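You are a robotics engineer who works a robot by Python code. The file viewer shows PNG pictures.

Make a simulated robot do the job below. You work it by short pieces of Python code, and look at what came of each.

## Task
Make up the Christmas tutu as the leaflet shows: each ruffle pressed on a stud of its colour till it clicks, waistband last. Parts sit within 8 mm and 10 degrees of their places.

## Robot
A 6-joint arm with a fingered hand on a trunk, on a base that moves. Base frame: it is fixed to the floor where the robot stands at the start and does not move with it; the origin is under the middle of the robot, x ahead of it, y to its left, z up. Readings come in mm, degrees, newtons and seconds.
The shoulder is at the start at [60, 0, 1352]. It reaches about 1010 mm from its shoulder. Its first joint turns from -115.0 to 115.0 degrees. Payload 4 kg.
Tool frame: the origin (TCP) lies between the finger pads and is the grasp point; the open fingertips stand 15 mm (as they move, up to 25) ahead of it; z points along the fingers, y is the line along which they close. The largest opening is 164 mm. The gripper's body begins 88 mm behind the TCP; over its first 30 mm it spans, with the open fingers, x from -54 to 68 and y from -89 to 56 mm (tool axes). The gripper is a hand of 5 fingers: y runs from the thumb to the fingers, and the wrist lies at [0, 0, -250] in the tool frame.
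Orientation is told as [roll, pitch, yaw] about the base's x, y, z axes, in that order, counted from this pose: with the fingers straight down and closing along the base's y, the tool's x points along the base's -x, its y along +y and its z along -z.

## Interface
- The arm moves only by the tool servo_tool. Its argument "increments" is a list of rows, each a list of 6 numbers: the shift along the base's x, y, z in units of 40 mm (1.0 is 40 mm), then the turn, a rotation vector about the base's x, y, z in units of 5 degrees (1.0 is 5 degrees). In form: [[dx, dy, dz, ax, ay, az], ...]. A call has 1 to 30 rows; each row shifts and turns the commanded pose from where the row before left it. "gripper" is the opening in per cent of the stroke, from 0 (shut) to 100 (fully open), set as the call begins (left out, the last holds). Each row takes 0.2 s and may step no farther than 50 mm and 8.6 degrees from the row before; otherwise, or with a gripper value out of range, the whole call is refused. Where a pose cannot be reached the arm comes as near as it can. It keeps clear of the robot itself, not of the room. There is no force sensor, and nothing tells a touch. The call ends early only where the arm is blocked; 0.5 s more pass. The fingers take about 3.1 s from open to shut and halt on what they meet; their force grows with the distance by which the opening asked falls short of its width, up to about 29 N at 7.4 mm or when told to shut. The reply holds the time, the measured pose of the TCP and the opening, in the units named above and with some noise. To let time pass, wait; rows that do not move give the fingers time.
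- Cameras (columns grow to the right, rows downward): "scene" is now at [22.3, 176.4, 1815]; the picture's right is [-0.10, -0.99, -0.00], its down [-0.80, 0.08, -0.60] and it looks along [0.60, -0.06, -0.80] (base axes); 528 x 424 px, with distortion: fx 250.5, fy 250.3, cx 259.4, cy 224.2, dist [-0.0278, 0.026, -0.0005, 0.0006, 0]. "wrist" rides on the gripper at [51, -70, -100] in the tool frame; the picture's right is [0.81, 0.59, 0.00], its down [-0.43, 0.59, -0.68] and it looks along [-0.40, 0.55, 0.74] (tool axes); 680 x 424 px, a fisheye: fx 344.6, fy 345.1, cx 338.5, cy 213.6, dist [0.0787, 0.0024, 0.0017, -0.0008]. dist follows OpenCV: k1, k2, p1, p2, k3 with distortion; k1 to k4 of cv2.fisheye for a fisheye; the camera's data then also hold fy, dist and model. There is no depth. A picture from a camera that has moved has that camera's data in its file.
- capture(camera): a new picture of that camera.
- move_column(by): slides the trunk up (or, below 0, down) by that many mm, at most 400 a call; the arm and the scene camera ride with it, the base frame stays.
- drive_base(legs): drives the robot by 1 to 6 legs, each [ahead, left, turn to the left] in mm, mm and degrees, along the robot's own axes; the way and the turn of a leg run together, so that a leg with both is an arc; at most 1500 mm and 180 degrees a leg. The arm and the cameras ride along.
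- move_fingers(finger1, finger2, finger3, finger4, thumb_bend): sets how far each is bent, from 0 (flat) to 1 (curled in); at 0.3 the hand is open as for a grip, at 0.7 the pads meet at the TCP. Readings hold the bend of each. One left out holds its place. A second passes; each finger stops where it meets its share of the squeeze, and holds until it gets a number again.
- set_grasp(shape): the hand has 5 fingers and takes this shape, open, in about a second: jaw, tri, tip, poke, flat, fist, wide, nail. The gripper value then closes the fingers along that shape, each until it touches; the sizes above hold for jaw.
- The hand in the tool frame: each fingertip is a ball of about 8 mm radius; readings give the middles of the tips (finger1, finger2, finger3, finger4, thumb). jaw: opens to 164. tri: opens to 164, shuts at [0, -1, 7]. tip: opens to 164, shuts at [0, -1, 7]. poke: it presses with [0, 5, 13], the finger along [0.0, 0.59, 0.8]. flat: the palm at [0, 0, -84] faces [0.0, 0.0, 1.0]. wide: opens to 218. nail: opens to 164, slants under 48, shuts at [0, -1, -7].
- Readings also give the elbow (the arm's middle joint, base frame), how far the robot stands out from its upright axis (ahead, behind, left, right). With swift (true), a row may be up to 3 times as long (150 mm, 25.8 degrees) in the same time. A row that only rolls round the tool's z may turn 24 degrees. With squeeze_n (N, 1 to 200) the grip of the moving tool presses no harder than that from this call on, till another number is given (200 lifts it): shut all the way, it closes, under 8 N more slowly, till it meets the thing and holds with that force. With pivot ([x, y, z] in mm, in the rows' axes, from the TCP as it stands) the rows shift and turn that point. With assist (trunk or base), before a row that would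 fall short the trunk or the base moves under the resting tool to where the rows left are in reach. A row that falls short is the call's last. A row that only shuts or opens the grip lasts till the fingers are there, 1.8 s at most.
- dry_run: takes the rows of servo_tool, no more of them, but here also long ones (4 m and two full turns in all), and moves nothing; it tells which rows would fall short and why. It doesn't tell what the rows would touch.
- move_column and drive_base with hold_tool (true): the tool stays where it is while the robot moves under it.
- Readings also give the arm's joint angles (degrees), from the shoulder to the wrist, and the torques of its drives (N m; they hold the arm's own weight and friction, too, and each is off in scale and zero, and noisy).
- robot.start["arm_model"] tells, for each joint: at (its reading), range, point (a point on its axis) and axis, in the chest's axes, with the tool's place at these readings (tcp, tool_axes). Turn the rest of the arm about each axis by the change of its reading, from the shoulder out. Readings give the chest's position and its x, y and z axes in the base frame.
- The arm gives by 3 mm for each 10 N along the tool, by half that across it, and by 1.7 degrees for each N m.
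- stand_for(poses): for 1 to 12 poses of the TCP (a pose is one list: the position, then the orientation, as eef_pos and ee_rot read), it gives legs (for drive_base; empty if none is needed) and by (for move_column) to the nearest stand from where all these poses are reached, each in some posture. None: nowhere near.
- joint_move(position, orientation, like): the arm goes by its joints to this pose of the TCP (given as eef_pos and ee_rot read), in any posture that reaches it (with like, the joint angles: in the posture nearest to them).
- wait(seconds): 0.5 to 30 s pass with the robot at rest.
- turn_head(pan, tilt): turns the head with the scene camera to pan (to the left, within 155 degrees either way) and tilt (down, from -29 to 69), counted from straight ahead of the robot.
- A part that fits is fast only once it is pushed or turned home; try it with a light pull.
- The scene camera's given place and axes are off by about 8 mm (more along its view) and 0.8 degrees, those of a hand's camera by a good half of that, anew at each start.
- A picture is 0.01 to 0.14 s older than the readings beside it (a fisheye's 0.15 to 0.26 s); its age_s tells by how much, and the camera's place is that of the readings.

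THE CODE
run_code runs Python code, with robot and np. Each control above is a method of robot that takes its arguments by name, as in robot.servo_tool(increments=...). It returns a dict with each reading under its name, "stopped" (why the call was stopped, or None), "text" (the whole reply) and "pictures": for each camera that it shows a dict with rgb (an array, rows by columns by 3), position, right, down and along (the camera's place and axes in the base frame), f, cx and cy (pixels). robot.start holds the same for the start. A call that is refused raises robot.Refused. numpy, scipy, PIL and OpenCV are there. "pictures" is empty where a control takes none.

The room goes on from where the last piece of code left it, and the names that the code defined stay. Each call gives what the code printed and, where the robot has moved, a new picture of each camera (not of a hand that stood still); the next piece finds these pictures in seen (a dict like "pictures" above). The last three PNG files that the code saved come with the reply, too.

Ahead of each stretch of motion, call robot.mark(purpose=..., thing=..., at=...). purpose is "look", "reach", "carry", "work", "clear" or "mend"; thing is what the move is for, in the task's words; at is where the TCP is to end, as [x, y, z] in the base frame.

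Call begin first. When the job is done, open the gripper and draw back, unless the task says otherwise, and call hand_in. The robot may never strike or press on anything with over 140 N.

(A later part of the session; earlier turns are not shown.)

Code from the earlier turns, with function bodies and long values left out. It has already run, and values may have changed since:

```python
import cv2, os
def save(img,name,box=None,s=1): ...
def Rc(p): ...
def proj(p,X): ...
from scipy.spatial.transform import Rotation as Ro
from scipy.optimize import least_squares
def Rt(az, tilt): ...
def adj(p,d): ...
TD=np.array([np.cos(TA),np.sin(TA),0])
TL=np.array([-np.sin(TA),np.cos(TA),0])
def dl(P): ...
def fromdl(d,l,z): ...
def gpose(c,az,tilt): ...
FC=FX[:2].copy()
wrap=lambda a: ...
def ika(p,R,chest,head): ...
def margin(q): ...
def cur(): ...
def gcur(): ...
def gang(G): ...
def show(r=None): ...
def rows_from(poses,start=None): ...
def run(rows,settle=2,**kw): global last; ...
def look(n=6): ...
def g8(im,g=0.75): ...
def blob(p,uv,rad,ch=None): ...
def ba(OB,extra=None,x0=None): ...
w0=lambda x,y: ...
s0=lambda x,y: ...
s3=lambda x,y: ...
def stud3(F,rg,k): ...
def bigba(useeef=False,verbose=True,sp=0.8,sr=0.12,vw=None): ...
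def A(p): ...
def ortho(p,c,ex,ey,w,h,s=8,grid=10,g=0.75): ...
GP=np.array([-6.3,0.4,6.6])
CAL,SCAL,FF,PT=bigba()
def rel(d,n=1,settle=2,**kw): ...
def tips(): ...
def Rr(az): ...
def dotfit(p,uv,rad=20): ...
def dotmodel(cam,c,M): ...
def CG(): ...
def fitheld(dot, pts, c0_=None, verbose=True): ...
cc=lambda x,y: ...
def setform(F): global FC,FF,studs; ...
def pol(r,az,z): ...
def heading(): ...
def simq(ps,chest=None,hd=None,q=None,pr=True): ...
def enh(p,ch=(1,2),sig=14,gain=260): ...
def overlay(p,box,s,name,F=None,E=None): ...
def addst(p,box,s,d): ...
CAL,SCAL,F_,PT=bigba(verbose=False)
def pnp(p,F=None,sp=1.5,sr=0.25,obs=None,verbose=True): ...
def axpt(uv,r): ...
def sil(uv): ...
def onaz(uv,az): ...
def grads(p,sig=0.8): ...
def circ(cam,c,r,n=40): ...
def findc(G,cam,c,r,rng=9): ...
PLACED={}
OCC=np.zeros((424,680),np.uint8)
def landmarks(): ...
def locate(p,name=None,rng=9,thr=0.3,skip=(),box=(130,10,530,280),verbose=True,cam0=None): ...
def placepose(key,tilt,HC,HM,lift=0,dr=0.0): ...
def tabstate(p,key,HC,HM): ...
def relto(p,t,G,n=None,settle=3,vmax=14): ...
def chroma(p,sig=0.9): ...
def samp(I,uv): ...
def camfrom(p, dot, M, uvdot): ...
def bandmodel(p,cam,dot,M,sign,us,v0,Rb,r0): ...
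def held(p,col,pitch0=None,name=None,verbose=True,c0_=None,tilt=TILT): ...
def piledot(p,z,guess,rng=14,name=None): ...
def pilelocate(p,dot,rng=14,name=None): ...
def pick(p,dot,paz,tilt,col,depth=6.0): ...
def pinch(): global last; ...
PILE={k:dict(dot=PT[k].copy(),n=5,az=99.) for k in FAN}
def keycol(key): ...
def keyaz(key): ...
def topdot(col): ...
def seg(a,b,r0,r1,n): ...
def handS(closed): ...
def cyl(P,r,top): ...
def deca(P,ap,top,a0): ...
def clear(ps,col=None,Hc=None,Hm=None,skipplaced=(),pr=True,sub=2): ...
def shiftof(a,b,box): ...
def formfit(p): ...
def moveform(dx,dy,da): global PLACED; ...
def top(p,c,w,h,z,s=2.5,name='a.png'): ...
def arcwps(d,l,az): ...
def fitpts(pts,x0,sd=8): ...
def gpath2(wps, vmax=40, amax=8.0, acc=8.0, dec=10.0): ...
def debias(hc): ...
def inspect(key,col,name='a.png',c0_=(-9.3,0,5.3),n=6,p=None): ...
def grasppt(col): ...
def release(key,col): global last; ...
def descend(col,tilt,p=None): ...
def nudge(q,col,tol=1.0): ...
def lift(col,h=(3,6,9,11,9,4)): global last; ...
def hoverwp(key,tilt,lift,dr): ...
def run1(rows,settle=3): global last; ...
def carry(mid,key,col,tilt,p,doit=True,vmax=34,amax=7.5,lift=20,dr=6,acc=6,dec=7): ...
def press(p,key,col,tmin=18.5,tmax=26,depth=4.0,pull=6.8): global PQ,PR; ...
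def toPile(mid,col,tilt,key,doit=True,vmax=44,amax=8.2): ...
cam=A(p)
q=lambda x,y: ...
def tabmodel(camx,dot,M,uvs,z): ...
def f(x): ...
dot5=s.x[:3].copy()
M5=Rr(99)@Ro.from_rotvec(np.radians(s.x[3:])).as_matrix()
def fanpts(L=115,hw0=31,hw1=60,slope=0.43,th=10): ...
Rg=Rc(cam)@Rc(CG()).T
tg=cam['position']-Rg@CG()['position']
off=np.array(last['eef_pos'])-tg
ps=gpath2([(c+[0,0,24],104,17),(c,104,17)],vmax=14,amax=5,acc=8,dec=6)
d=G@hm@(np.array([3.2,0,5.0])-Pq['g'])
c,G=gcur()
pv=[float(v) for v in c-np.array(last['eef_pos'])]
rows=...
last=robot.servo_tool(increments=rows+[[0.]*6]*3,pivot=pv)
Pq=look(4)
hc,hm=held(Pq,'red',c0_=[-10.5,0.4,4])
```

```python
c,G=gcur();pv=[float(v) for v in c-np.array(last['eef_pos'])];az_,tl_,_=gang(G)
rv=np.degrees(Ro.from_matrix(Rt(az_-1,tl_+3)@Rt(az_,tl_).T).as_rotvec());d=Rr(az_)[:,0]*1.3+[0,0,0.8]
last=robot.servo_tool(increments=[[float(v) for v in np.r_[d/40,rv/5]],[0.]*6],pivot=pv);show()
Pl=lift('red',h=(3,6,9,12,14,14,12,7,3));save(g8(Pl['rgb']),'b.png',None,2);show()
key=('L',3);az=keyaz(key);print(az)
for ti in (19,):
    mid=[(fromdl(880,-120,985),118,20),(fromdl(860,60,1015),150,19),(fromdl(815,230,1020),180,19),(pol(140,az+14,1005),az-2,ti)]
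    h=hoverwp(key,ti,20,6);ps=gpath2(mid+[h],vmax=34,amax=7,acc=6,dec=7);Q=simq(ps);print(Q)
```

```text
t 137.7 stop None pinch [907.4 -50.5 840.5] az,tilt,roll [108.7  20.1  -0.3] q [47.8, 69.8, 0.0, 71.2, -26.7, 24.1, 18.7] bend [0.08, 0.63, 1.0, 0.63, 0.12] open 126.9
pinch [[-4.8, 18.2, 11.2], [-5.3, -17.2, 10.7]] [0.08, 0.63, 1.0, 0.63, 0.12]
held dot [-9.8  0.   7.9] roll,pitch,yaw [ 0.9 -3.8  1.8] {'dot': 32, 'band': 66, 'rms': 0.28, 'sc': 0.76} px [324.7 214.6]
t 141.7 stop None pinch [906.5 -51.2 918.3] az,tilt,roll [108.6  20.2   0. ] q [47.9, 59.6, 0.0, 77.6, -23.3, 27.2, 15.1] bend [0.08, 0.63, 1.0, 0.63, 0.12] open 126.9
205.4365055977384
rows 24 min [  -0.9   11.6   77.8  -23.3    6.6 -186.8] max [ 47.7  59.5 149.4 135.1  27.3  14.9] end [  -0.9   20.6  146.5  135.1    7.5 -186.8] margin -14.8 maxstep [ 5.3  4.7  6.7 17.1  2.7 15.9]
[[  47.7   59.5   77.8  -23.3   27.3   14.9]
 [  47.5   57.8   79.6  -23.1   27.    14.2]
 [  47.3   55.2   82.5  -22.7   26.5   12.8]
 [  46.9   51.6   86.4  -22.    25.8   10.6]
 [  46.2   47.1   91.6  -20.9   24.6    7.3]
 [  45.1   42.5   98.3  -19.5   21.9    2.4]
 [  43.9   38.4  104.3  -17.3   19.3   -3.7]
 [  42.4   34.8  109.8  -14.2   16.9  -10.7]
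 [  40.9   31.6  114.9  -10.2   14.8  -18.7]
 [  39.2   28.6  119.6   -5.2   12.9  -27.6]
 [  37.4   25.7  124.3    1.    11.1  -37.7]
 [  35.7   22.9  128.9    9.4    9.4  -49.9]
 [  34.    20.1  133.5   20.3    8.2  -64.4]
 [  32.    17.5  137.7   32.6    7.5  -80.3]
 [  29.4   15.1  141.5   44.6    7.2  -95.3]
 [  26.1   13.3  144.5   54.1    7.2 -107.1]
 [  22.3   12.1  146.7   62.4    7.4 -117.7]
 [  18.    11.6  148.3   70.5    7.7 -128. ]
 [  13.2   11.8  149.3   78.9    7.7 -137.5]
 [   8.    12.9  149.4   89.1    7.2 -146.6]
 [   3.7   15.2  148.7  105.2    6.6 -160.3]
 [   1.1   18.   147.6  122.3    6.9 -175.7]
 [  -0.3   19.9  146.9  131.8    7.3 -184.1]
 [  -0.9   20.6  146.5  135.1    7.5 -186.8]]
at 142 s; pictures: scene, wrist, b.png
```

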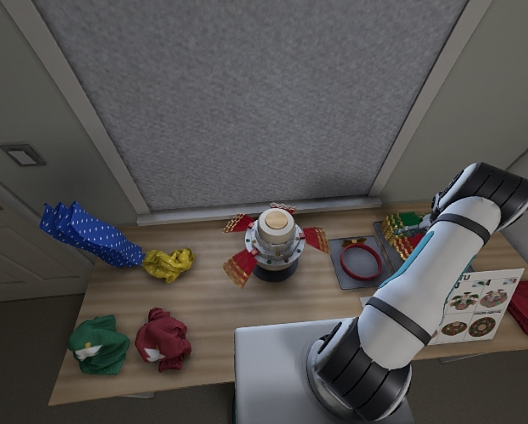

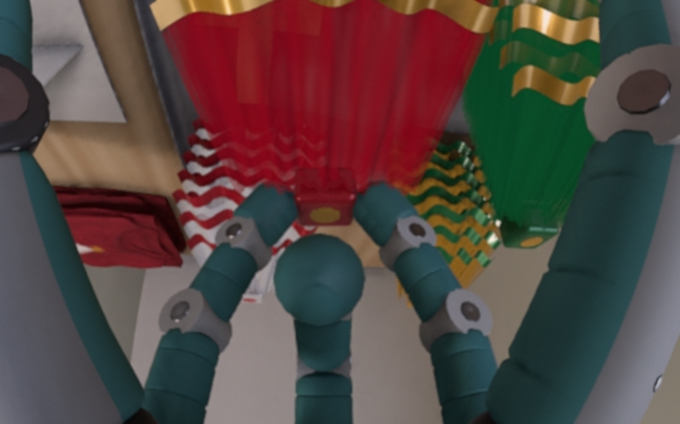

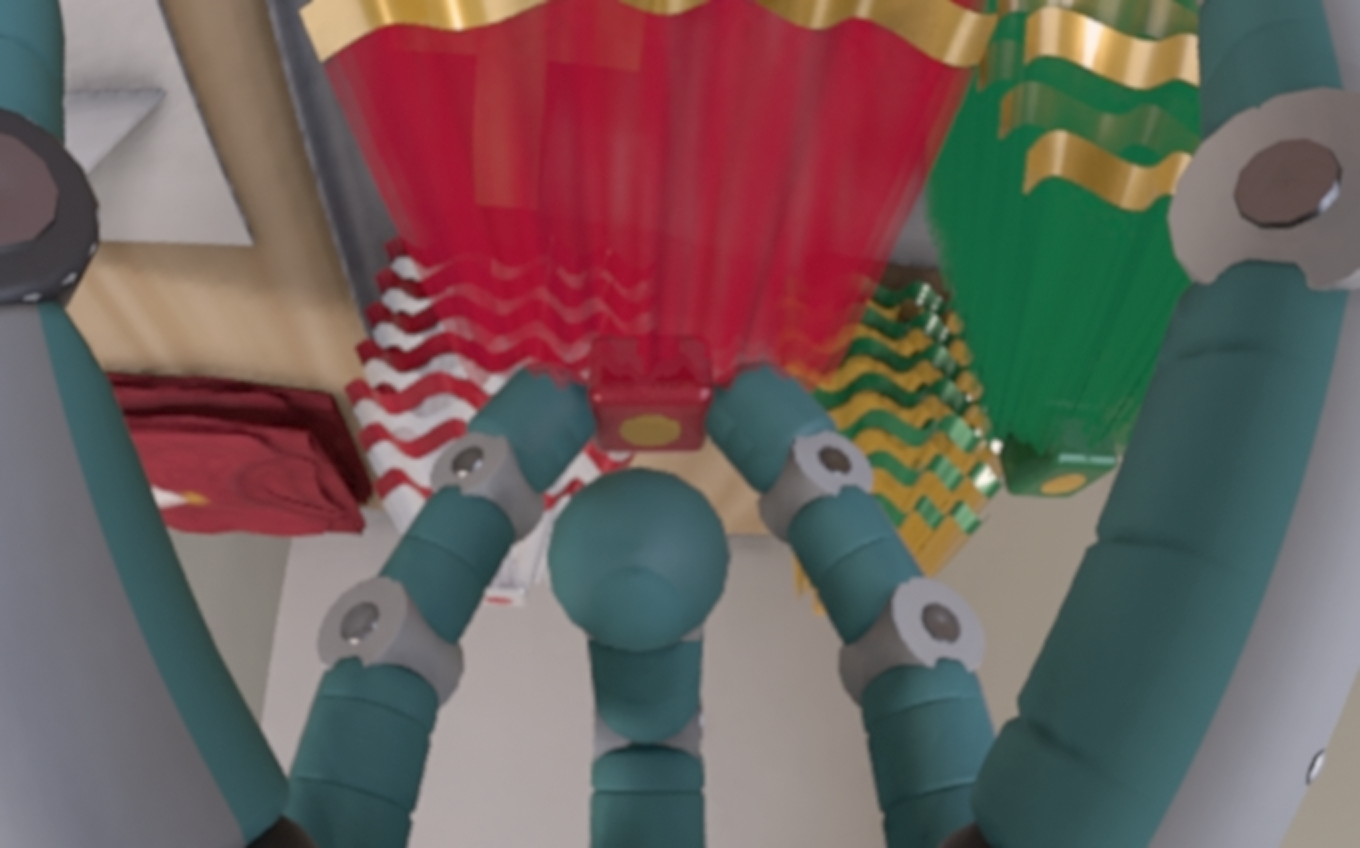

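```python
def marg(c,az,ti,d,l,cz):
    o=ika(*gpose(c,az,ti),fromdl(d,l,cz),8.15)
    return (margin(o[0]),o[0]) if o else (-99,None)
def survey(items,d,ls,czs):
    for cz in czs:
        for l in ls:
            s=f'd{d} l{l} z{cz}: '
            for nm,poses in items:
                m=[marg(*w,d,l,cz) for w in poses];k=min(m,key=lambda a:a[0])
                s+=f'{nm} {k[0]:.0f}'+(f'(q6 {min(a[1][4] for a in m):.0f})' if k[1] is not None and min(a[1][4] for a in m)<18 else '')+' | '
            print(s)
def items_for(col,keys,ti=20,tp=27):
    P=PILE[col];top=P['dot']-[0,0,5];it=[(col+' pile',[(top,99,tp),(top-[0,0,63],99,tp),(top+[0,0,50],99,tp)])]
    for k in keys: it.append((f'{keyaz(k):.0f}',[hoverwp(k,ti,0,0),hoverwp(k,ti,22,6),hoverwp(k,ti,55,8)]))
    return it
survey(items_for('green',[('L',3)]+[('L',k) for k in (0,2,4,6,8)]),391,(260,300,340,380,420),(1200,1240,1284))
```

```text
d391 l260 z1200: green pile 37 | 205 3(q6 7) | 97 10 | 169 15 | 241 11 | 313 2 | 25 -11 | 
d391 l300 z1200: green pile 35 | 205 0(q6 6) | 97 14 | 169 10 | 241 11 | 313 -2 | 25 -8 | 
d391 l340 z1200: green pile 34 | 205 -1(q6 6) | 97 17 | 169 6 | 241 12 | 313 -4 | 25 -6 | 
d391 l380 z1200: green pile 30 | 205 -1(q6 8) | 97 19 | 169 3(q6 17) | 241 13 | 313 -7 | 25 -5 | 
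d391 l420 z1200: green pile 25 | 205 -1(q6 11) | 97 22 | 169 1(q6 15) | 241 16 | 313 -7 | 25 -4 | 
d391 l260 z1240: green pile 39 | 205 2(q6 2) | 97 14 | 169 14 | 241 11(q6 18) | 313 0 | 25 -7 | 
d391 l300 z1240: green pile 38 | 205 -1(q6 2) | 97 18 | 169 10 | 241 11 | 313 -3 | 25 -5 | 
d391 l340 z1240: green pile 36 | 205 -1(q6 3) | 97 21 | 169 6(q6 16) | 241 12 | 313 -6 | 25 -3 | 
d391 l380 z1240: green pile 33 | 205 -2(q6 6) | 97 23 | 169 3(q6 14) | 241 13 | 313 -8 | 25 -1 | 
d391 l420 z1240: green pile -99 | 205 -1(q6 8) | 97 26 | 169 1(q6 11) | 241 16 | 313 -6 | 25 -0 | 
d391 l260 z1284: green pile 42 | 205 -2(q6 2) | 97 18 | 169 15 | 241 11(q6 16) | 313 -1 | 25 -4 | 
d391 l300 z1284: green pile 41 | 205 -13(q6 1) | 97 21 | 169 10(q6 17) | 241 9(q6 17) | 313 -4 | 25 -1 | 
d391 l340 z1284: green pile 38 | 205 -1(q6 3) | 97 25 | 169 7(q6 15) | 241 9 | 313 -7 | 25 1 | 
d391 l380 z1284: green pile 31 | 205 -1(q6 6) | 97 27 | 169 3(q6 13) | 241 8 | 313 -8 | 25 2 | 
d391 l420 z1284: green pile -99 | 205 -6(q6 8) | 97 30 | 169 1(q6 12) | 241 9 | 313 -5 | 25 4 |
at 142 s; pictures: none, as the robot has not moved
```

```python
survey(items_for('green',[('L',3)]+[('L',k) for k in (0,2,4,6,8)],ti=19),391,(200,230,260),(1150,1180,1210,1400))
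print()
survey(items_for('white',[('U',k) for k in (1,3,5,7,9)],ti=22),391,(200,230,260,300),(1180,1240,1300,1380))
print()
survey(items_for('gold',[('U',k) for k in (0,2,4,6,8)],ti=22),391,(180,220,300,380),(1180,1240,1320))
```

```text
d391 l200 z1150: green pile 34 | 205 9 | 97 1 | 169 23 | 241 14 | 313 9 | 25 -20 | 
d391 l230 z1150: green pile 33 | 205 7(q6 18) | 97 4 | 169 19 | 241 13 | 313 6 | 25 -17 | 
d391 l260 z1150: green pile 33 | 205 5(q6 17) | 97 6 | 169 16 | 241 13 | 313 4 | 25 -14 | 
d391 l200 z1180: green pile 36 | 205 8(q6 14) | 97 4 | 169 23 | 241 13 | 313 8 | 25 -17 | 
d391 l230 z1180: green pile 36 | 205 6(q6 13) | 97 7 | 169 19 | 241 12 | 313 5 | 25 -13 | 
d391 l260 z1180: green pile 35 | 205 4(q6 12) | 97 9 | 169 15 | 241 12 | 313 3 | 25 -11 | 
d391 l200 z1210: green pile 38 | 205 8(q6 10) | 97 7 | 169 22 | 241 13 | 313 7 | 25 -14 | 
d391 l230 z1210: green pile 38 | 205 6(q6 8) | 97 10 | 169 18 | 241 12 | 313 4 | 25 -10 | 
d391 l260 z1210: green pile 37 | 205 3(q6 6) | 97 12 | 169 15 | 241 11 | 313 2 | 25 -8 | 
d391 l200 z1400: green pile 48 | 205 0(q6 13) | 97 21 | 169 27(q6 17) | 241 -2(q6 13) | 313 0 | 25 -99 | 
d391 l230 z1400: green pile 47 | 205 -6(q6 14) | 97 24 | 169 23(q6 17) | 241 -1(q6 14) | 313 -2 | 25 0 | 
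d391 l260 z1400: green pile 45 | 205 -11(q6 16) | 97 27 | 169 20(q6 16) | 241 -0(q6 15) | 313 -4 | 25 4 | 

d391 l200 z1180: white pile 48 | 151 29 | 223 10(q6 15) | 295 19 | 7 -16 | 79 -9 | 
d391 l230 z1180: white pile 47 | 151 30 | 223 8(q6 16) | 295 16 | 7 -14 | 79 -6 | 
d391 l260 z1180: white pile 45 | 151 26 | 223 7(q6 17) | 295 13 | 7 -13 | 79 -3 | 
d391 l300 z1180: white pile 42 | 151 22 | 223 6 | 295 10 | 7 -12 | 79 0 | 
d391 l200 z1240: white pile 52 | 151 34 | 223 9(q6 7) | 295 15 | 7 -10 | 79 -3 | 
d391 l230 z1240: white pile 51 | 151 30 | 223 7(q6 8) | 295 12 | 7 -8 | 79 0 | 
d391 l260 z1240: white pile 49 | 151 26 | 223 6(q6 10) | 295 10 | 7 -7 | 79 3 | 
d391 l300 z1240: white pile 46 | 151 21 | 223 5(q6 12) | 295 7 | 7 -6 | 79 6 | 
d391 l200 z1300: white pile 56 | 151 34 | 223 -7(q6 5) | 295 11 | 7 -5 | 79 2 | 
d391 l230 z1300: white pile 55 | 151 30 | 223 -7(q6 7) | 295 8 | 7 -3 | 79 5 | 
d391 l260 z1300: white pile 53 | 151 26 | 223 -6(q6 9) | 295 6 | 7 -2 | 79 8 | 
d391 l300 z1300: white pile 50 | 151 21 | 223 -4(q6 11) | 295 3 | 7 -1 | 79 11 | 
d391 l200 z1380: white pile 59 | 151 36 | 223 3(q6 10) | 295 6 | 7 -0 | 79 7 | 
d391 l230 z1380: white pile 58 | 151 32 | 223 8(q6 11) | 295 3 | 7 2 | 79 11 | 
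d391 l260 z1380: white pile 55 | 151 28 | 223 7(q6 13) | 295 1 | 7 3 | 79 14 | 
d391 l300 z1380: white pile 42 | 151 23 | 223 5(q6 14) | 295 -1 | 7 5 | 79 17 | 

d391 l180 z1180: gold pile 32 | 115 7 | 187 17 | 259 24 | 331 -1 | 43 -25 | 
d391 l220 z1180: gold pile 29 | 115 11 | 187 13 | 259 23 | 331 -4 | 43 -18 | 
d391 l300 z1180: gold pile -99 | 115 17 | 187 5 | 259 23 | 331 -7 | 43 -11 | 
d391 l380 z1180: gold pile -99 | 115 22 | 187 1(q6 14) | 259 25 | 331 -2 | 43 -7 | 
d391 l180 z1240: gold pile 36 | 115 13 | 187 16 | 259 23 | 331 -3 | 43 -18 | 
d391 l220 z1240: gold pile 33 | 115 17 | 187 12(q6 17) | 259 22 | 331 -6 | 43 -12 | 
d391 l300 z1240: gold pile -99 | 115 23 | 187 4(q6 11) | 259 22 | 331 -5 | 43 -5 | 
d391 l380 z1240: gold pile -99 | 115 29 | 187 -0(q6 5) | 259 18 | 331 1 | 43 -1 | 
d391 l180 z1320: gold pile 40 | 115 20 | 187 16(q6 15) | 259 18 | 331 -5 | 43 -12 | 
d391 l220 z1320: gold pile 24 | 115 24 | 187 12(q6 13) | 259 14 | 331 -8 | 43 -6 | 
d391 l300 z1320: gold pile -99 | 115 31 | 187 5(q6 10) | 259 9 | 331 -3 | 43 1 | 
d391 l380 z1320: gold pile -99 | 115 36 | 187 -0(q6 6) | 259 6 | 331 2 | 43 6 |
at 142 s; pictures: none, as the robot has not moved
```

```python
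PILE['red']['n']=0
cl=clear([cur()],'red',Pl['hc'],Pl['hm'])
robot.mark(purpose='carry',thing='red ruffle',at=[float(v) for v in gpose(*hoverwp(key,19,0,0))[0]])
if min(v.min() for v in cl.values())>12:
    last=robot.drive_base(legs=[[0,-124,0]],hold_tool=True);show();print(dl(last['chest position']),last['robot x, y, heading'])
    last=robot.move_column(by=-94,hold_tool=True);show();print(dl(last['chest position']))
    last=robot.wait(seconds=0.5)
    Pl=look(4);hc,hm=held(Pl,'red',c0_=[-9.5,0,7]);Pl['hc'],Pl['hm']=debias(hc),hm
    mid=[(fromdl(880,-120,985),118,20),(fromdl(860,60,1012),150,19),(fromdl(815,240,1018),182,19),(pol(138,az+14,1005),az-2,19)]
    carry(mid,key,'red',19,Pl,doit=False,amax=6.5)
```

```text
clear: hand/piles 28@0.5 ruffle/piles 16@0.5 of 1
t 144.7 stop None pinch [906.8 -49.9 919.5] az,tilt,roll [108.6  20.2   0. ] q [39.0, 49.8, 0.0, 98.2, -39.7, 20.6, 40.6] bend [0.08, 0.63, 1.0, 0.63, 0.12] open 126.9
[[ 392.6  253.8 1283.4]] [349.1, 309.3, 8.2]
t 146.8 stop None pinch [907.3 -49.2 919.7] az,tilt,roll [108.6  20.2   0. ] q [39.0, 38.5, 0.0, 101.1, -29.0, 27.6, 28.9] bend [0.08, 0.63, 1.0, 0.63, 0.12] open 126.9
[[ 391.7  255.7 1190.9]]
held dot [-9.8  0.1  8. ] roll,pitch,yaw [ 0.9 -4.2  1.8] {'dot': 32, 'band': 66, 'rms': 0.3, 'sc': 0.76} px [324.8 214.6]
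rows 24 min [-23.8  -8.3 101.1 -28.7  13.1 -32.7] max [ 38.8  38.5 149.1  -1.7  28.7  28.5] end [-23.8   4.9 143.3  -9.2  13.1 -20.9] margin -2.1 maxstep [5.  4.4 5.  2.2 1.9 5.1]
clear: hand/leaflet 19@13.5 hand/piles 31@0.5 hand/form 13@24.0 ruffle/piles 15@0.5 ruffle/form 7@24.0 of 24
PATH NOT OK
at 147 s; pictures: scene, wrist
```

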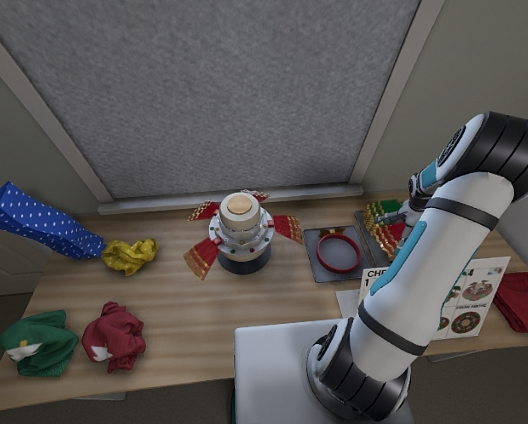

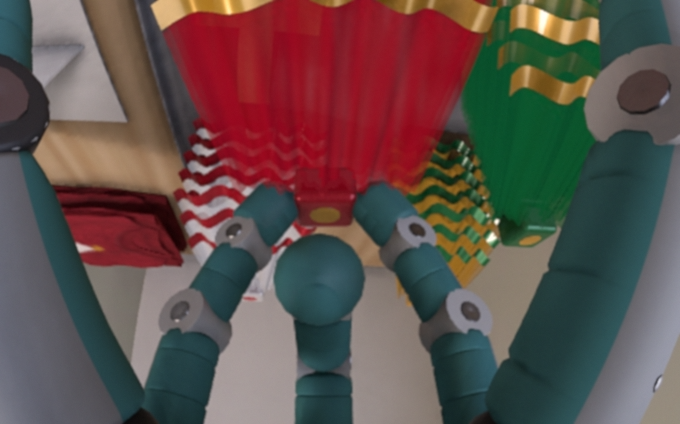

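```python
mid=[(fromdl(888,-120,985),116,20),(fromdl(890,60,1025),140,19),(fromdl(866,270,1030),175,19),(pol(136,az+22,1012),az-7,19)]
P1=carry(mid,key,'red',19,Pl,amax=6.5)
```

```text
rows 25 min [-23.8  -4.  101.  -28.8  13.1 -24.8] max [ 38.8  38.5 145.   -5.9  29.8  28.6] end [-23.8   4.9 143.3  -9.2  13.1 -20.9] margin 2.0 maxstep [4.1 4.1 4.  2.7 2.4 6.1]
clear: hand/piles 31@0.5 hand/form 13@25.0 ruffle/piles 15@0.5 ruffle/form 7@25.0 of 25
t 153.6 stop None pinch [756.9 523.8 975.6] az,tilt,roll [-154.7   18.9    0.2] q [-23.3, 4.4, 0.0, 143.6, -7.4, 13.2, -22.9] bend [0.08, 0.63, 1.0, 0.63, 0.12] open 126.9
loc [4.31, 0.22, 3.02, 0.07, -0.71, 0.06] L1:0.62[0.3, 0.3] L2:0.89[-1.8, -0.8] L3:0.68[-0.1, 0.2] L4:0.90[-0.0, -0.3] L5:0.61[0.1, 2.5]
held dot [-9.8  0.   7.5] roll,pitch,yaw [ 0.9 -5.6  1.6] {'dot': 32, 'band': 66, 'rms': 0.5, 'sc': 0.77} px [324.7 215.4]
tab underside: out 2.2 side 0.3 up 17.8 | middle out 2.6 side 0.5 | roll,pitch,yaw [ 1.1 -2.5  2.4]
at 154 s; pictures: scene, wrist, a.png
```

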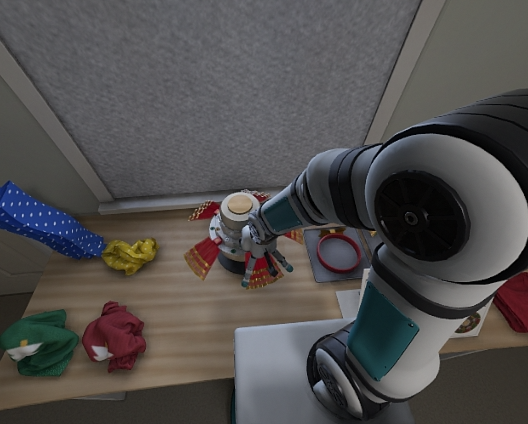

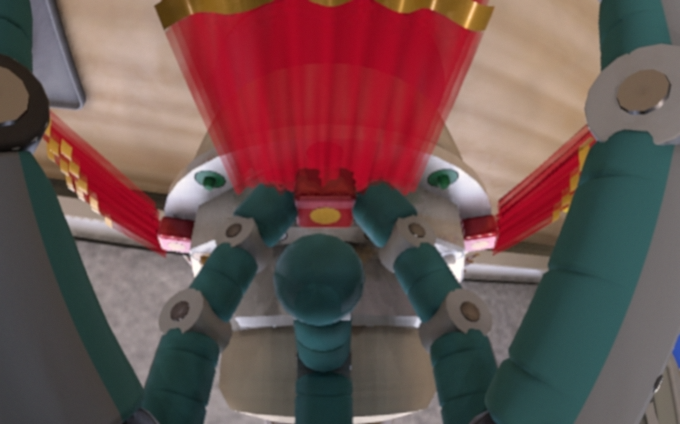

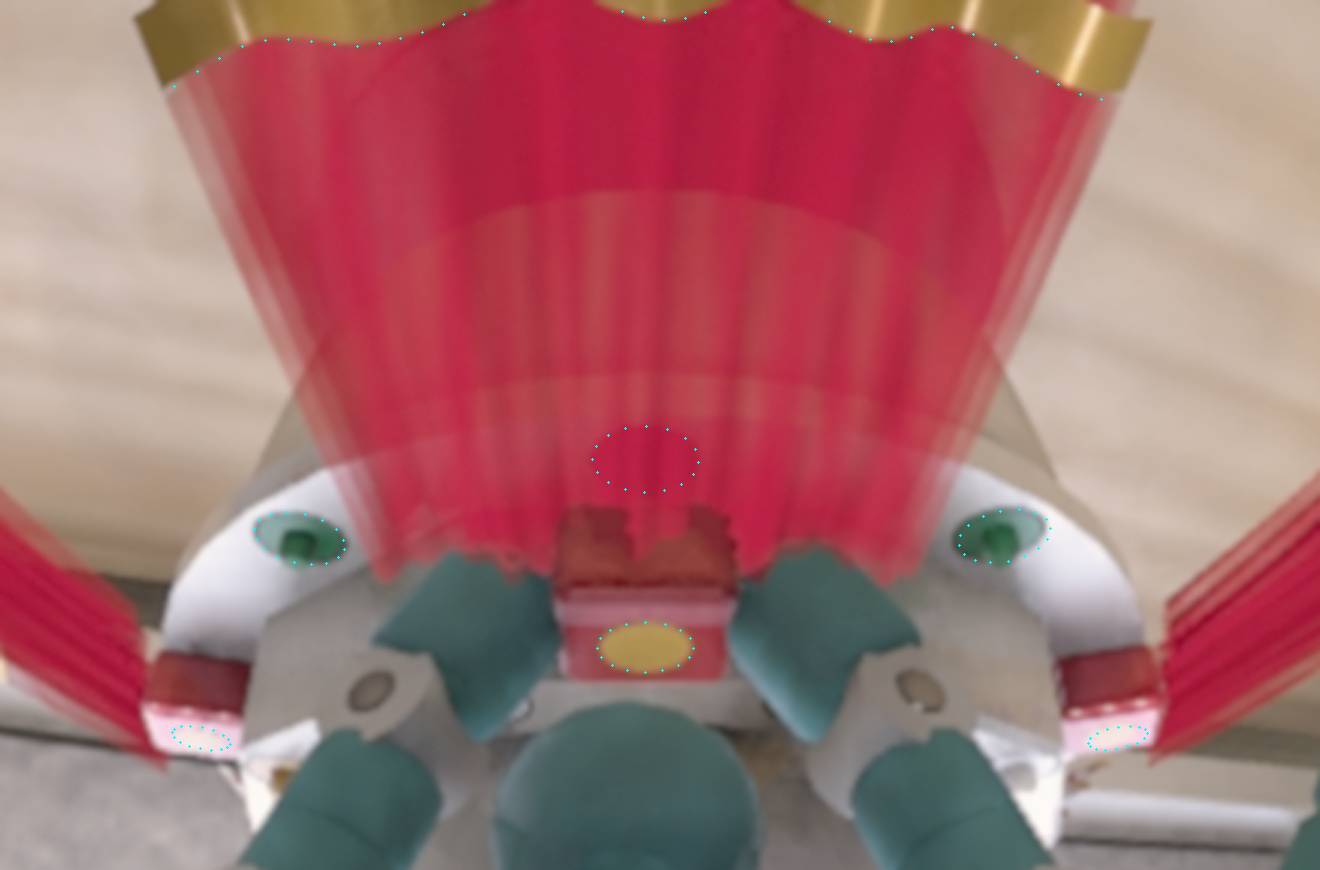

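```python
locate(P1,None,skip=[('L',1),('L',5)]);tabstate(P1,key,P1['hc'],P1['hm']);formfit(P1)
cam=P1['cam']
for k in (1,5): print(k,proj(cam,PLACED[('L',k)]))
save(np.hstack([cv2.resize(P1['rgb'][160:265,x:x+100],None,fx=7,fy=7,interpolation=cv2.INTER_CUBIC) for x in (145,410)]),'a.png')
```

```text
loc [2.28, 0.23, 1.31, -0.05, 0.04, 0.19] L2:0.89[0.1, -0.4] L3:0.68[0.0, 0.4] L4:0.90[-0.1, -0.0]
tab underside: out 3.5 side 0.2 up 18.8 | middle out 3.9 side 0.3 | roll,pitch,yaw [ 0.6 -2.6  1.8]
form moved [-0.8 -1.3  0.2] dl [-1.  -1.2] cam [-0.  -0.   0.  -0.   0.   0.1] res 1.1507793208311667
1 [[479.3 244.3]]
5 [[176.  245.3]]
at 154 s; pictures: a.png
```

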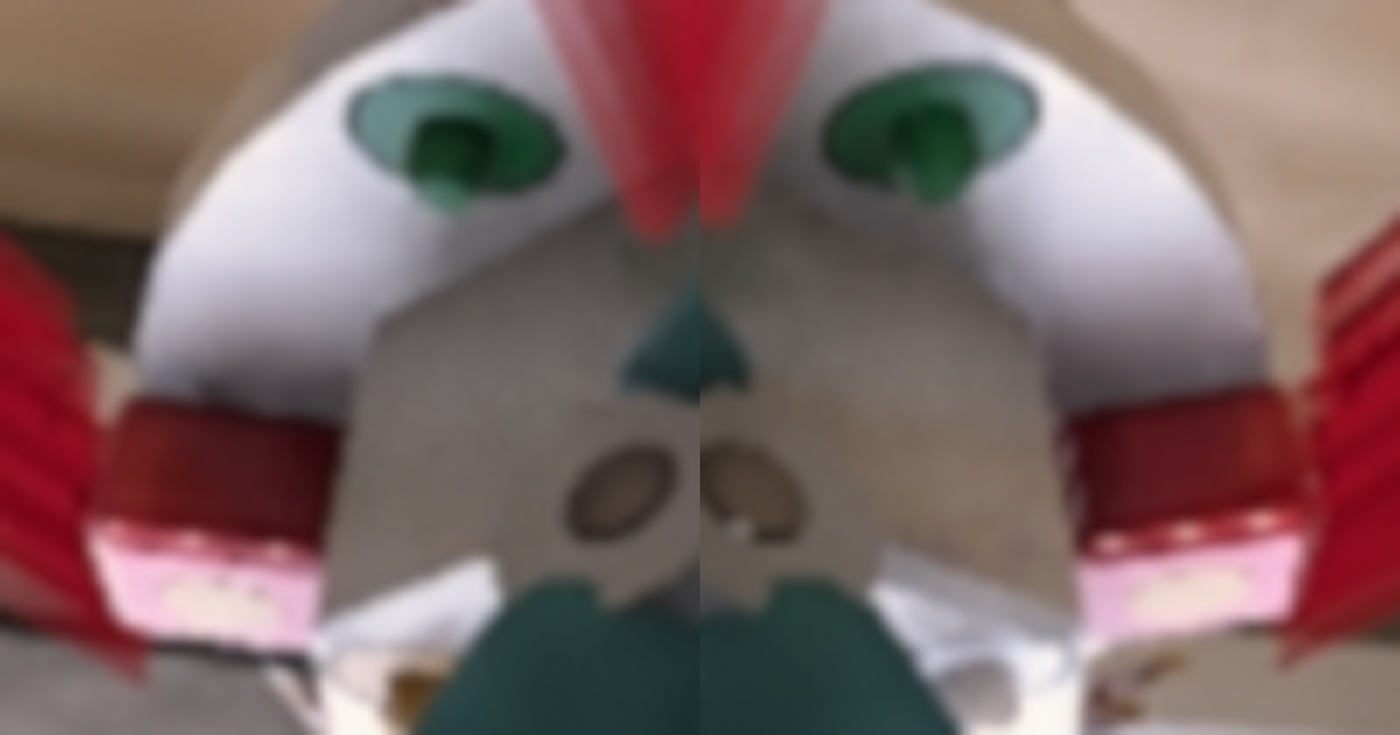

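```python
def locate(p,name=None,rng=9,thr=0.3,skip=(),verbose=True,cam0=None):
    G=grads(p);cam=cam0 or A(p);LM=landmarks();ob=[]
    ca=np.degrees(np.arctan2(*(cam['position'][:2]-FC)[::-1]))
    def solve(ob,d,scales):
        def f(d):
            c_=adj(p,CAL+d);return np.r_[d[:3]/2.0,d[3:]/0.17,np.concatenate([(proj(c_,c)[0]-u)/0.4*min(1,(s/0.8)**2) for key,c,u,s,_ in ob])]
        for fs in scales: r=least_squares(f,d,loss='cauchy',f_scale=fs);d=r.x
        return d,r.cost
    d=np.zeros(6)
    for it in range(2):
        ob=[]
        for key,(c,r) in LM.items():
            a=np.degrees(np.arctan2(*(c[:2]-FC)[::-1]))
            if abs(wrap(a-ca))>76 or key in skip: continue
            uv=proj(cam,c)[0]
            if not(8<uv[0]<672 and 8<uv[1]<416) or OCC[int(uv[1]),int(uv[0])]: continue
            u,s,cont=findc(G,cam,c,r,rng if it==0 else 1.5)
            if s>thr: ob.append((key,c,u,s,cont))
        good=[o for o in ob if o[3]>0.66]
        if len(good)>=3: ob=good
        d,cost=solve(ob,d,(4,1.5) if it==0 else (1.5,));cam=adj(p,CAL+d)
    res=[np.linalg.norm(u-proj(cam,c)[0]) for k,c,u,s,_ in ob];p['lq']=(len(ob),sum(r<1.0 for r in res))
    if verbose: print('loc',np.round(d,2).tolist(),' '.join(f"{k[0]}{k[1]}:{s:.2f}{np.round(u-proj(cam,c)[0],1).tolist()}" for k,c,u,s,_ in ob))
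    p['cam']=cam;p['ob']=ob
    Rg=Rc(cam)@Rc(CG()).T;tg=cam['position']-Rg@CG()['position'];p['Rg'],p['tg']=Rg,tg
    return Rg,tg
P1=inspect(key,'red',None,c0_=P1['hx'][:3],p=P1)
ok=press(P1,key,'red',tmin=18);print(ok)
```

```text
loc [2.33, 0.3, 1.31, -0.03, 0.02, 0.15] L2:0.89[0.0, -0.3] L3:0.68[-0.0, 0.4] L4:0.90[-0.1, 0.1]
held dot [-9.8  0.   7.5] roll,pitch,yaw [ 0.9 -5.6  1.6] {'dot': 32, 'band': 66, 'rms': 0.5, 'sc': 0.77} px [324.7 215.4]
tab underside: out 3.5 side 0.2 up 18.9 | middle out 3.9 side 0.3 | roll,pitch,yaw [ 0.7 -2.6  1.8]
loc [0.38, 0.9, 1.42, 0.05, 0.11, 0.07] L1:0.60[-1.7, 0.9] L2:0.88[0.1, -0.7] L4:0.90[0.2, 0.0] L5:0.58[-1.2, 1.7]
held dot [-11.5  -1.    2.3] roll,pitch,yaw [-2.6 -5.2 -0.9] {'dot': 24, 'band': 66, 'rms': 0.45, 'sc': 0.38} px [321.9 227.7]
tab underside: out -0.7 side -2.2 up 4.8 | middle out -0.5 side -2.6 | roll,pitch,yaw [-3.2 -1.5 -2.7]
pressed at tilt 18.0: hand sank 19.4 of 22.7 dtorque [-0.4  3.  -0.2  2.8  0.   0.7  0.1]
NOT SEATED
loc [0.38, 0.9, 1.42, 0.05, 0.11, 0.07] L1:0.60[-1.7, 0.9] L2:0.88[0.1, -0.7] L4:0.90[0.2, 0.0] L5:0.58[-1.2, 1.7]
held dot [-11.5  -1.    2.3] roll,pitch,yaw [-2.6 -5.2 -0.9] {'dot': 24, 'band': 66, 'rms': 0.45, 'sc': 0.38} px [321.9 227.7]
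tab underside: out -0.7 side -2.2 up 4.8 | middle out -0.5 side -2.6 | roll,pitch,yaw [-3.2 -1.5 -2.7]
False
at 156 s; pictures: scene, wrist, b.png
```

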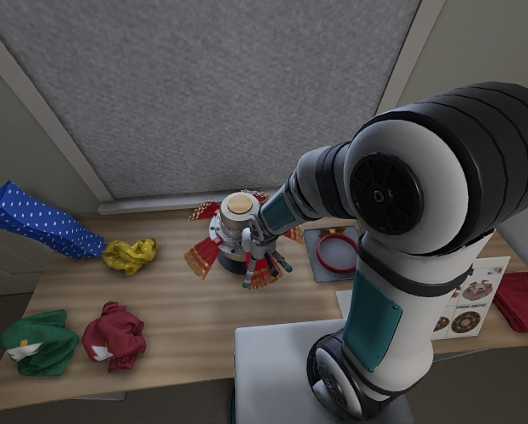

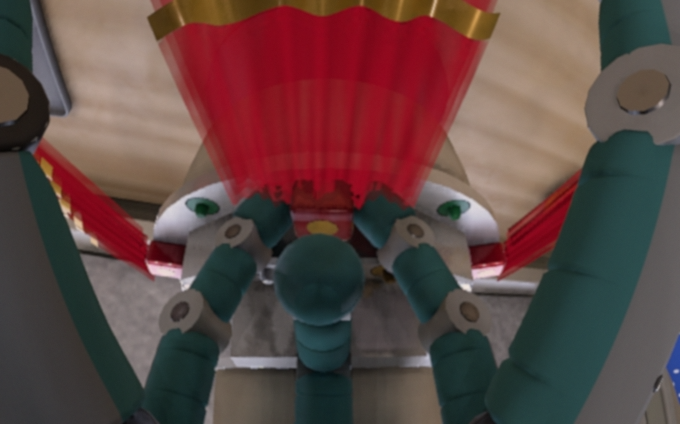

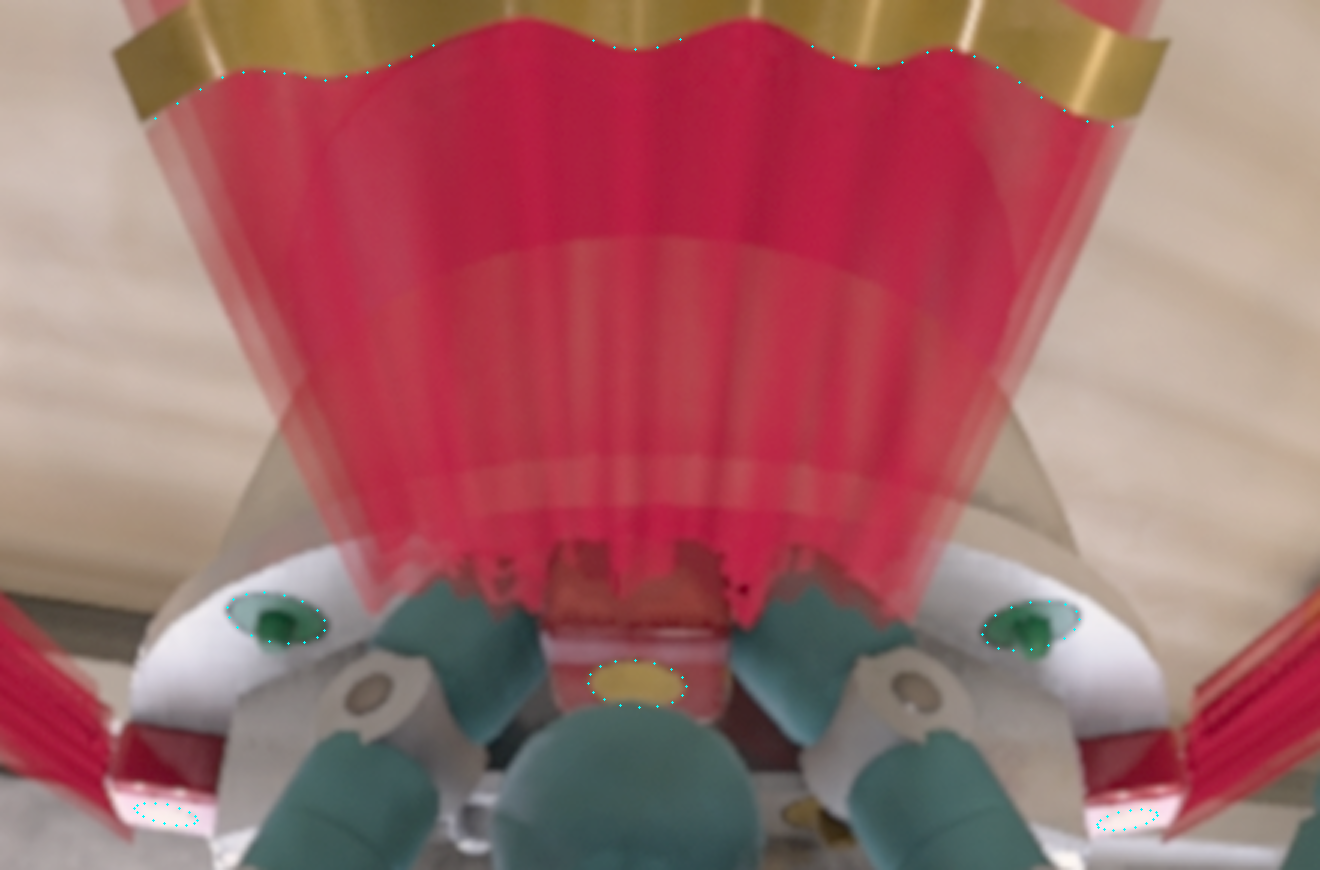

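```python
robot.mark(purpose='mend',thing='red ruffle',at=[float(v) for v in np.array(last['eef_pos'])+[0,0,6]])
rel([0,0,9.5],n=2,settle=3);show();print(tips())
P2=inspect(key,'red',c0_=[-10,-0.5,4]);print(P2['lq'])
```

```text
t 156.6 stop None pinch [761.2 524.4 961.8] az,tilt,roll [-152.9   18.1    0.5] q [-22.4, 7.5, 0.0, 142.4, -2.7, 12.0, -30.0] bend [0.08, 0.63, 1.0, 0.62, 0.12] open 126.9
[[ -3.1  17.6  11.7]
 [ -6.1 -17.7  11.5]]
loc [0.16, 0.41, 1.52, 0.05, 0.1, 0.07] L1:0.63[-1.6, 1.6] L2:0.89[0.1, -0.6] L4:0.90[0.1, 0.1] L5:0.57[-1.3, 2.2]
held dot [-10.9  -0.6   3.3] roll,pitch,yaw [-1.4 -8.8 -1.3] {'dot': 26, 'band': 66, 'rms': 0.57, 'sc': 0.59} px [322.9 224.7]
tab underside: out -1.1 side -2.2 up 8.9 | middle out -0.5 side -2.5 | roll,pitch,yaw [-2.1 -4.8 -3.1]
(4, np.int64(2))
at 157 s; pictures: scene, wrist, a.png
```

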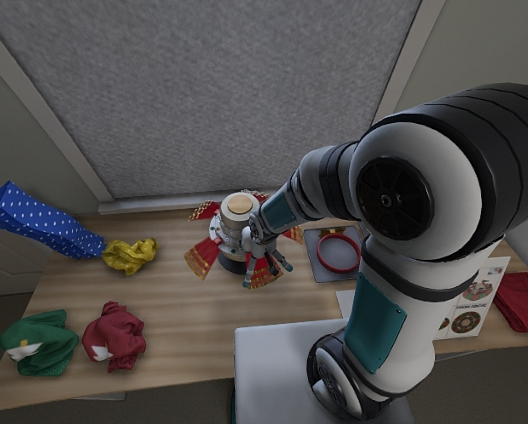

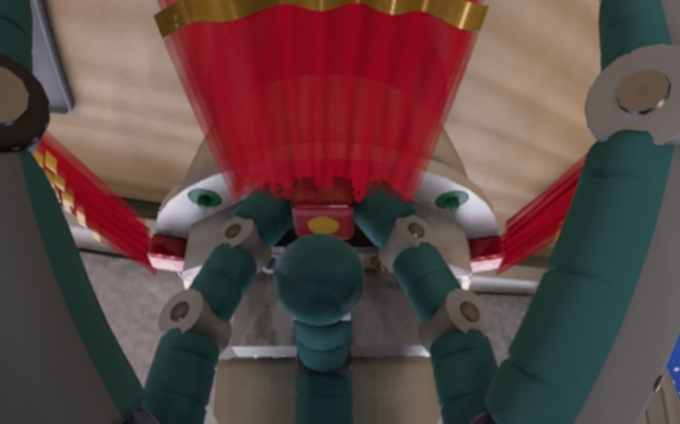

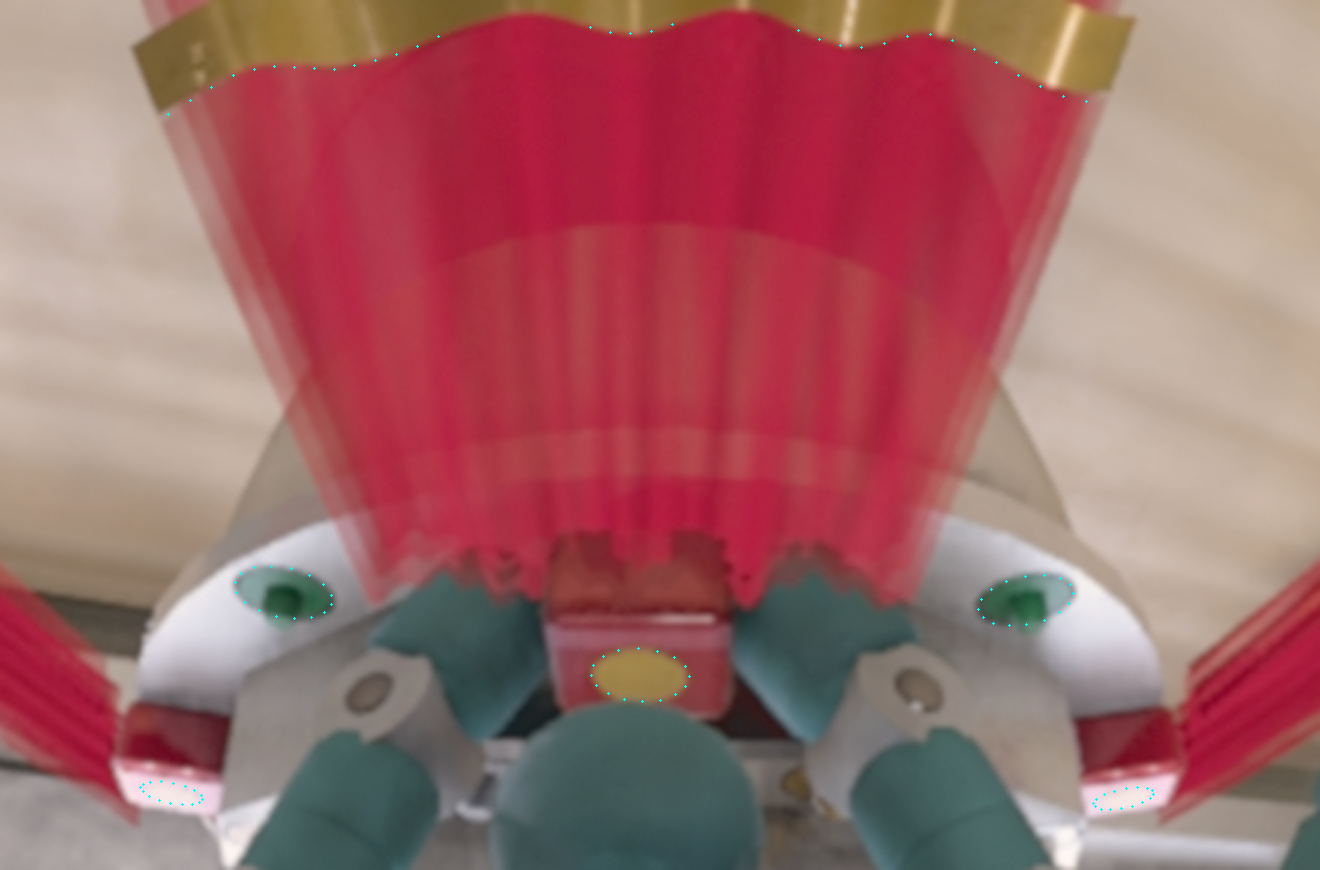

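```python
t,G=placepose(key,15.5,P2['hc'],P2['hm'],lift=8.5,dr=-0.3)
relto(P2,t,G,n=2);show()
P3=inspect(key,'red',c0_=P2['hx'][:3])
```

```text
t 157.7 stop None pinch [759.7 525.9 963.7] az,tilt,roll [-155.9   15.4   -1.3] q [-24.5, 8.3, 0.0, 140.4, -12.1, 16.5, -16.4] bend [0.08, 0.63, 1.0, 0.62, 0.12] open 126.9
loc [0.39, -0.92, 2.65, 0.08, -0.11, 0.15] L1:0.61[1.3, 2.0] L2:0.89[-0.2, -0.2] L4:0.90[-0.1, -0.0] L5:0.62[1.0, 2.4]
held dot [-10.9  -0.6   3.4] roll,pitch,yaw [-1.3 -9.7 -1.4] {'dot': 26, 'band': 66, 'rms': 0.61, 'sc': 0.59} px [323.1 224.5]
tab underside: out -0.0 side -0.8 up 9.0 | middle out 0.4 side -0.8 | roll,pitch,yaw [-0.1 -3.2  0.1]
at 158 s; pictures: scene, wrist, a.png
```

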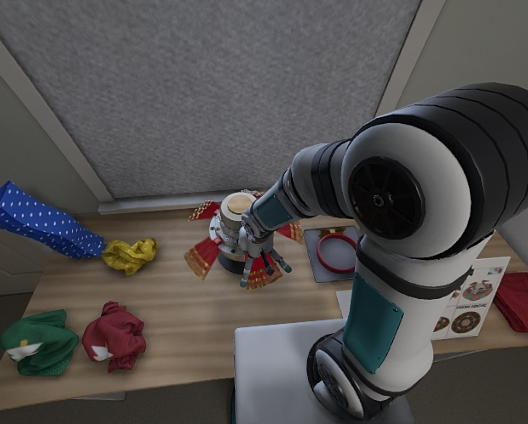

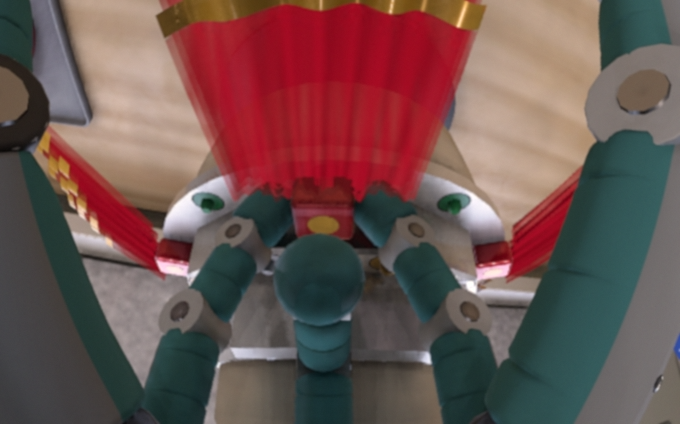

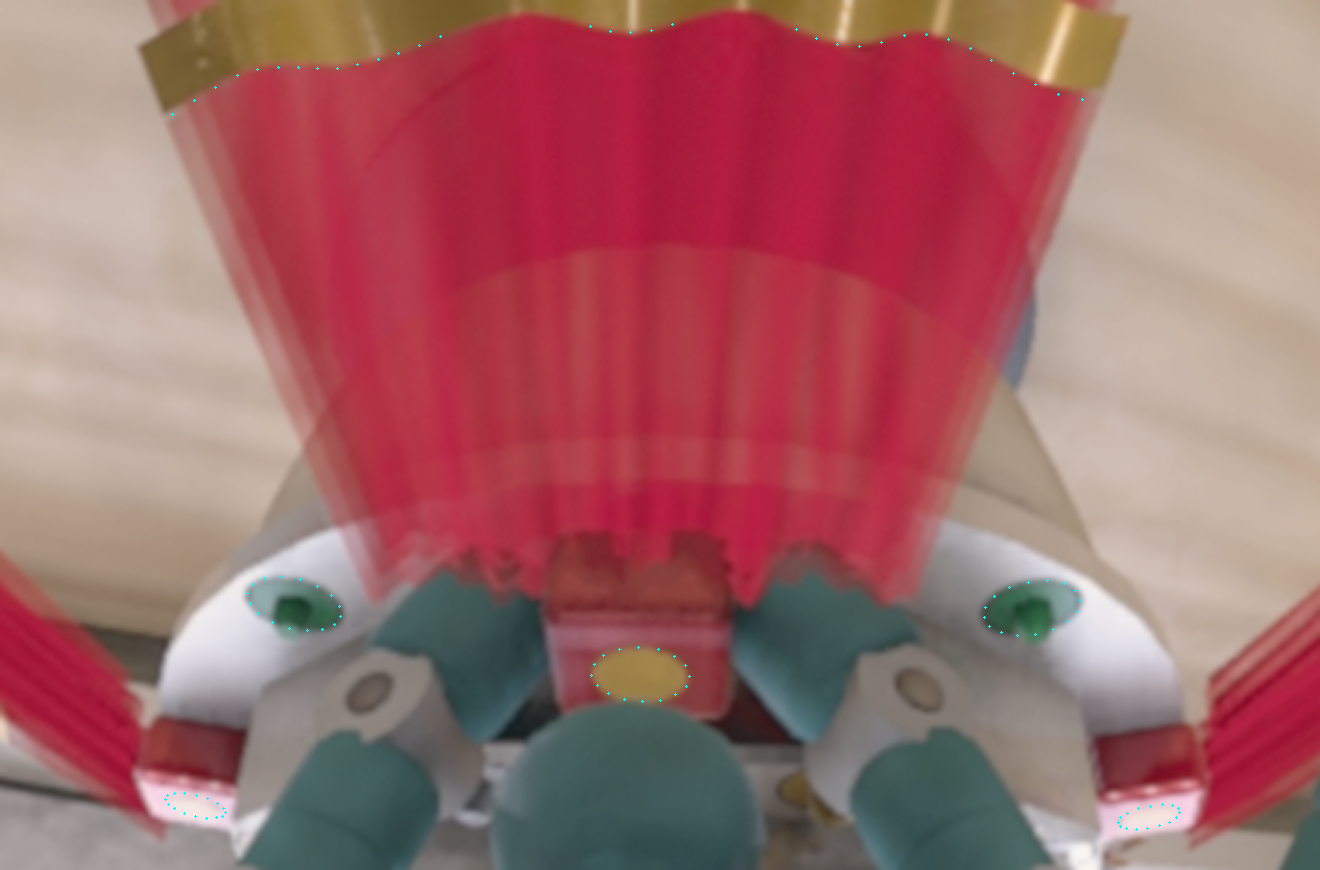

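```python
def press2(p,key,col,tilt,depth=4.0,pull=6.8):
    # from just above the peg: a last sideways correction, then straight down
    S=stud3(FF,*key);F=Rr(keyaz(key));e=(p['b']+p['m'])/2-[-0.4,0,0];d=-F@[e[0],e[1],0];dz=-p['b'][2]+depth
    robot.mark(purpose='work',thing=f'{col} ruffle',at=[float(v) for v in np.array(last['eef_pos'])+d-[0,0,dz-depth]])
    tq=np.array(last['joint torques'])
    run1([[float(v) for v in r] for r in [[d[0]/40,d[1]/40,-0.5/40,0,0,0]]+[[0,0,-(dz-0.5)*z/40,0,0,0] for z in (.25,.32,.27,.16)]])
    q=inspect(key,col,None,c0_=p['hx'][:3],n=4);print('pressed: hand sank %.1f of %.1f'%(p['tg'][2]-q['tg'][2],dz),'dtorque',np.array(last['joint torques'])-tq)
    global PQ,PR;PQ=q
    if -q['b'][2]>1.8 or np.hypot(*q['b'][:2])>2.5: print('NOT SEATED');inspect(key,col,'b.png',c0_=p['hx'][:3],p=q);return False
    rel([0,0,pull],n=2,settle=3)
    r=inspect(key,col,'b.png',c0_=q['hx'][:3],n=4);rise=q['b'][2]-r['b'][2];hr=r['tg'][2]-q['tg'][2];PR=r
    print('pulled %.1f: hand rose %.1f, tab rose %.1f'%(pull,hr,rise),'dtorque',np.array(last['joint torques'])-tq)
    return bool(rise<1.0 and hr<3.6)
ok=press2(P3,key,'red',15.5);print(ok,tips())
```

```text
loc [-0.56, -0.09, 0.2, 0.04, -0.04, 0.18] L1:0.57[-0.5, 1.8] L2:0.89[0.1, -0.3] L4:0.89[-0.1, 0.0] L5:0.64[1.1, 2.3]
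held dot [-11.3  -1.2   2.9] roll,pitch,yaw [-1.2 -5.4 -1.5] {'dot': 26, 'band': 66, 'rms': 0.45, 'sc': 0.51} px [321.3 226.1]
tab underside: out -0.0 side 0.4 up 1.7 | middle out -0.1 side 0.4 | roll,pitch,yaw [-0.1  0.6  0. ]
pressed: hand sank 8.0 of 13.0 dtorque [-0.6  3.7  0.5  3.5 -0.   0.5  0.2]
loc [-0.39, -0.07, 1.29, 0.05, -0.04, 0.19] L1:0.58[-0.2, 1.9] L2:0.88[0.0, -0.3] L4:0.89[-0.1, 0.0] L5:0.62[1.4, 1.9]
held dot [-11.1  -0.8   3.3] roll,pitch,yaw [-1.  -6.2 -1.1] {'dot': 26, 'band': 66, 'rms': 0.46, 'sc': 0.59} px [322.5 225.2]
tab underside: out -0.0 side 0.4 up 2.7 | middle out -0.0 side 0.4 | roll,pitch,yaw [0.1 0.2 0.4]
pulled 6.8: hand rose 1.5, tab rose 1.1 dtorque [-0.2 -0.7  0.8  1.  -0.1  0.   0.1]
False [[ -3.6  17.5  11.3]
 [ -6.1 -17.7  11.5]]
at 161 s; pictures: scene, wrist, b.png
```

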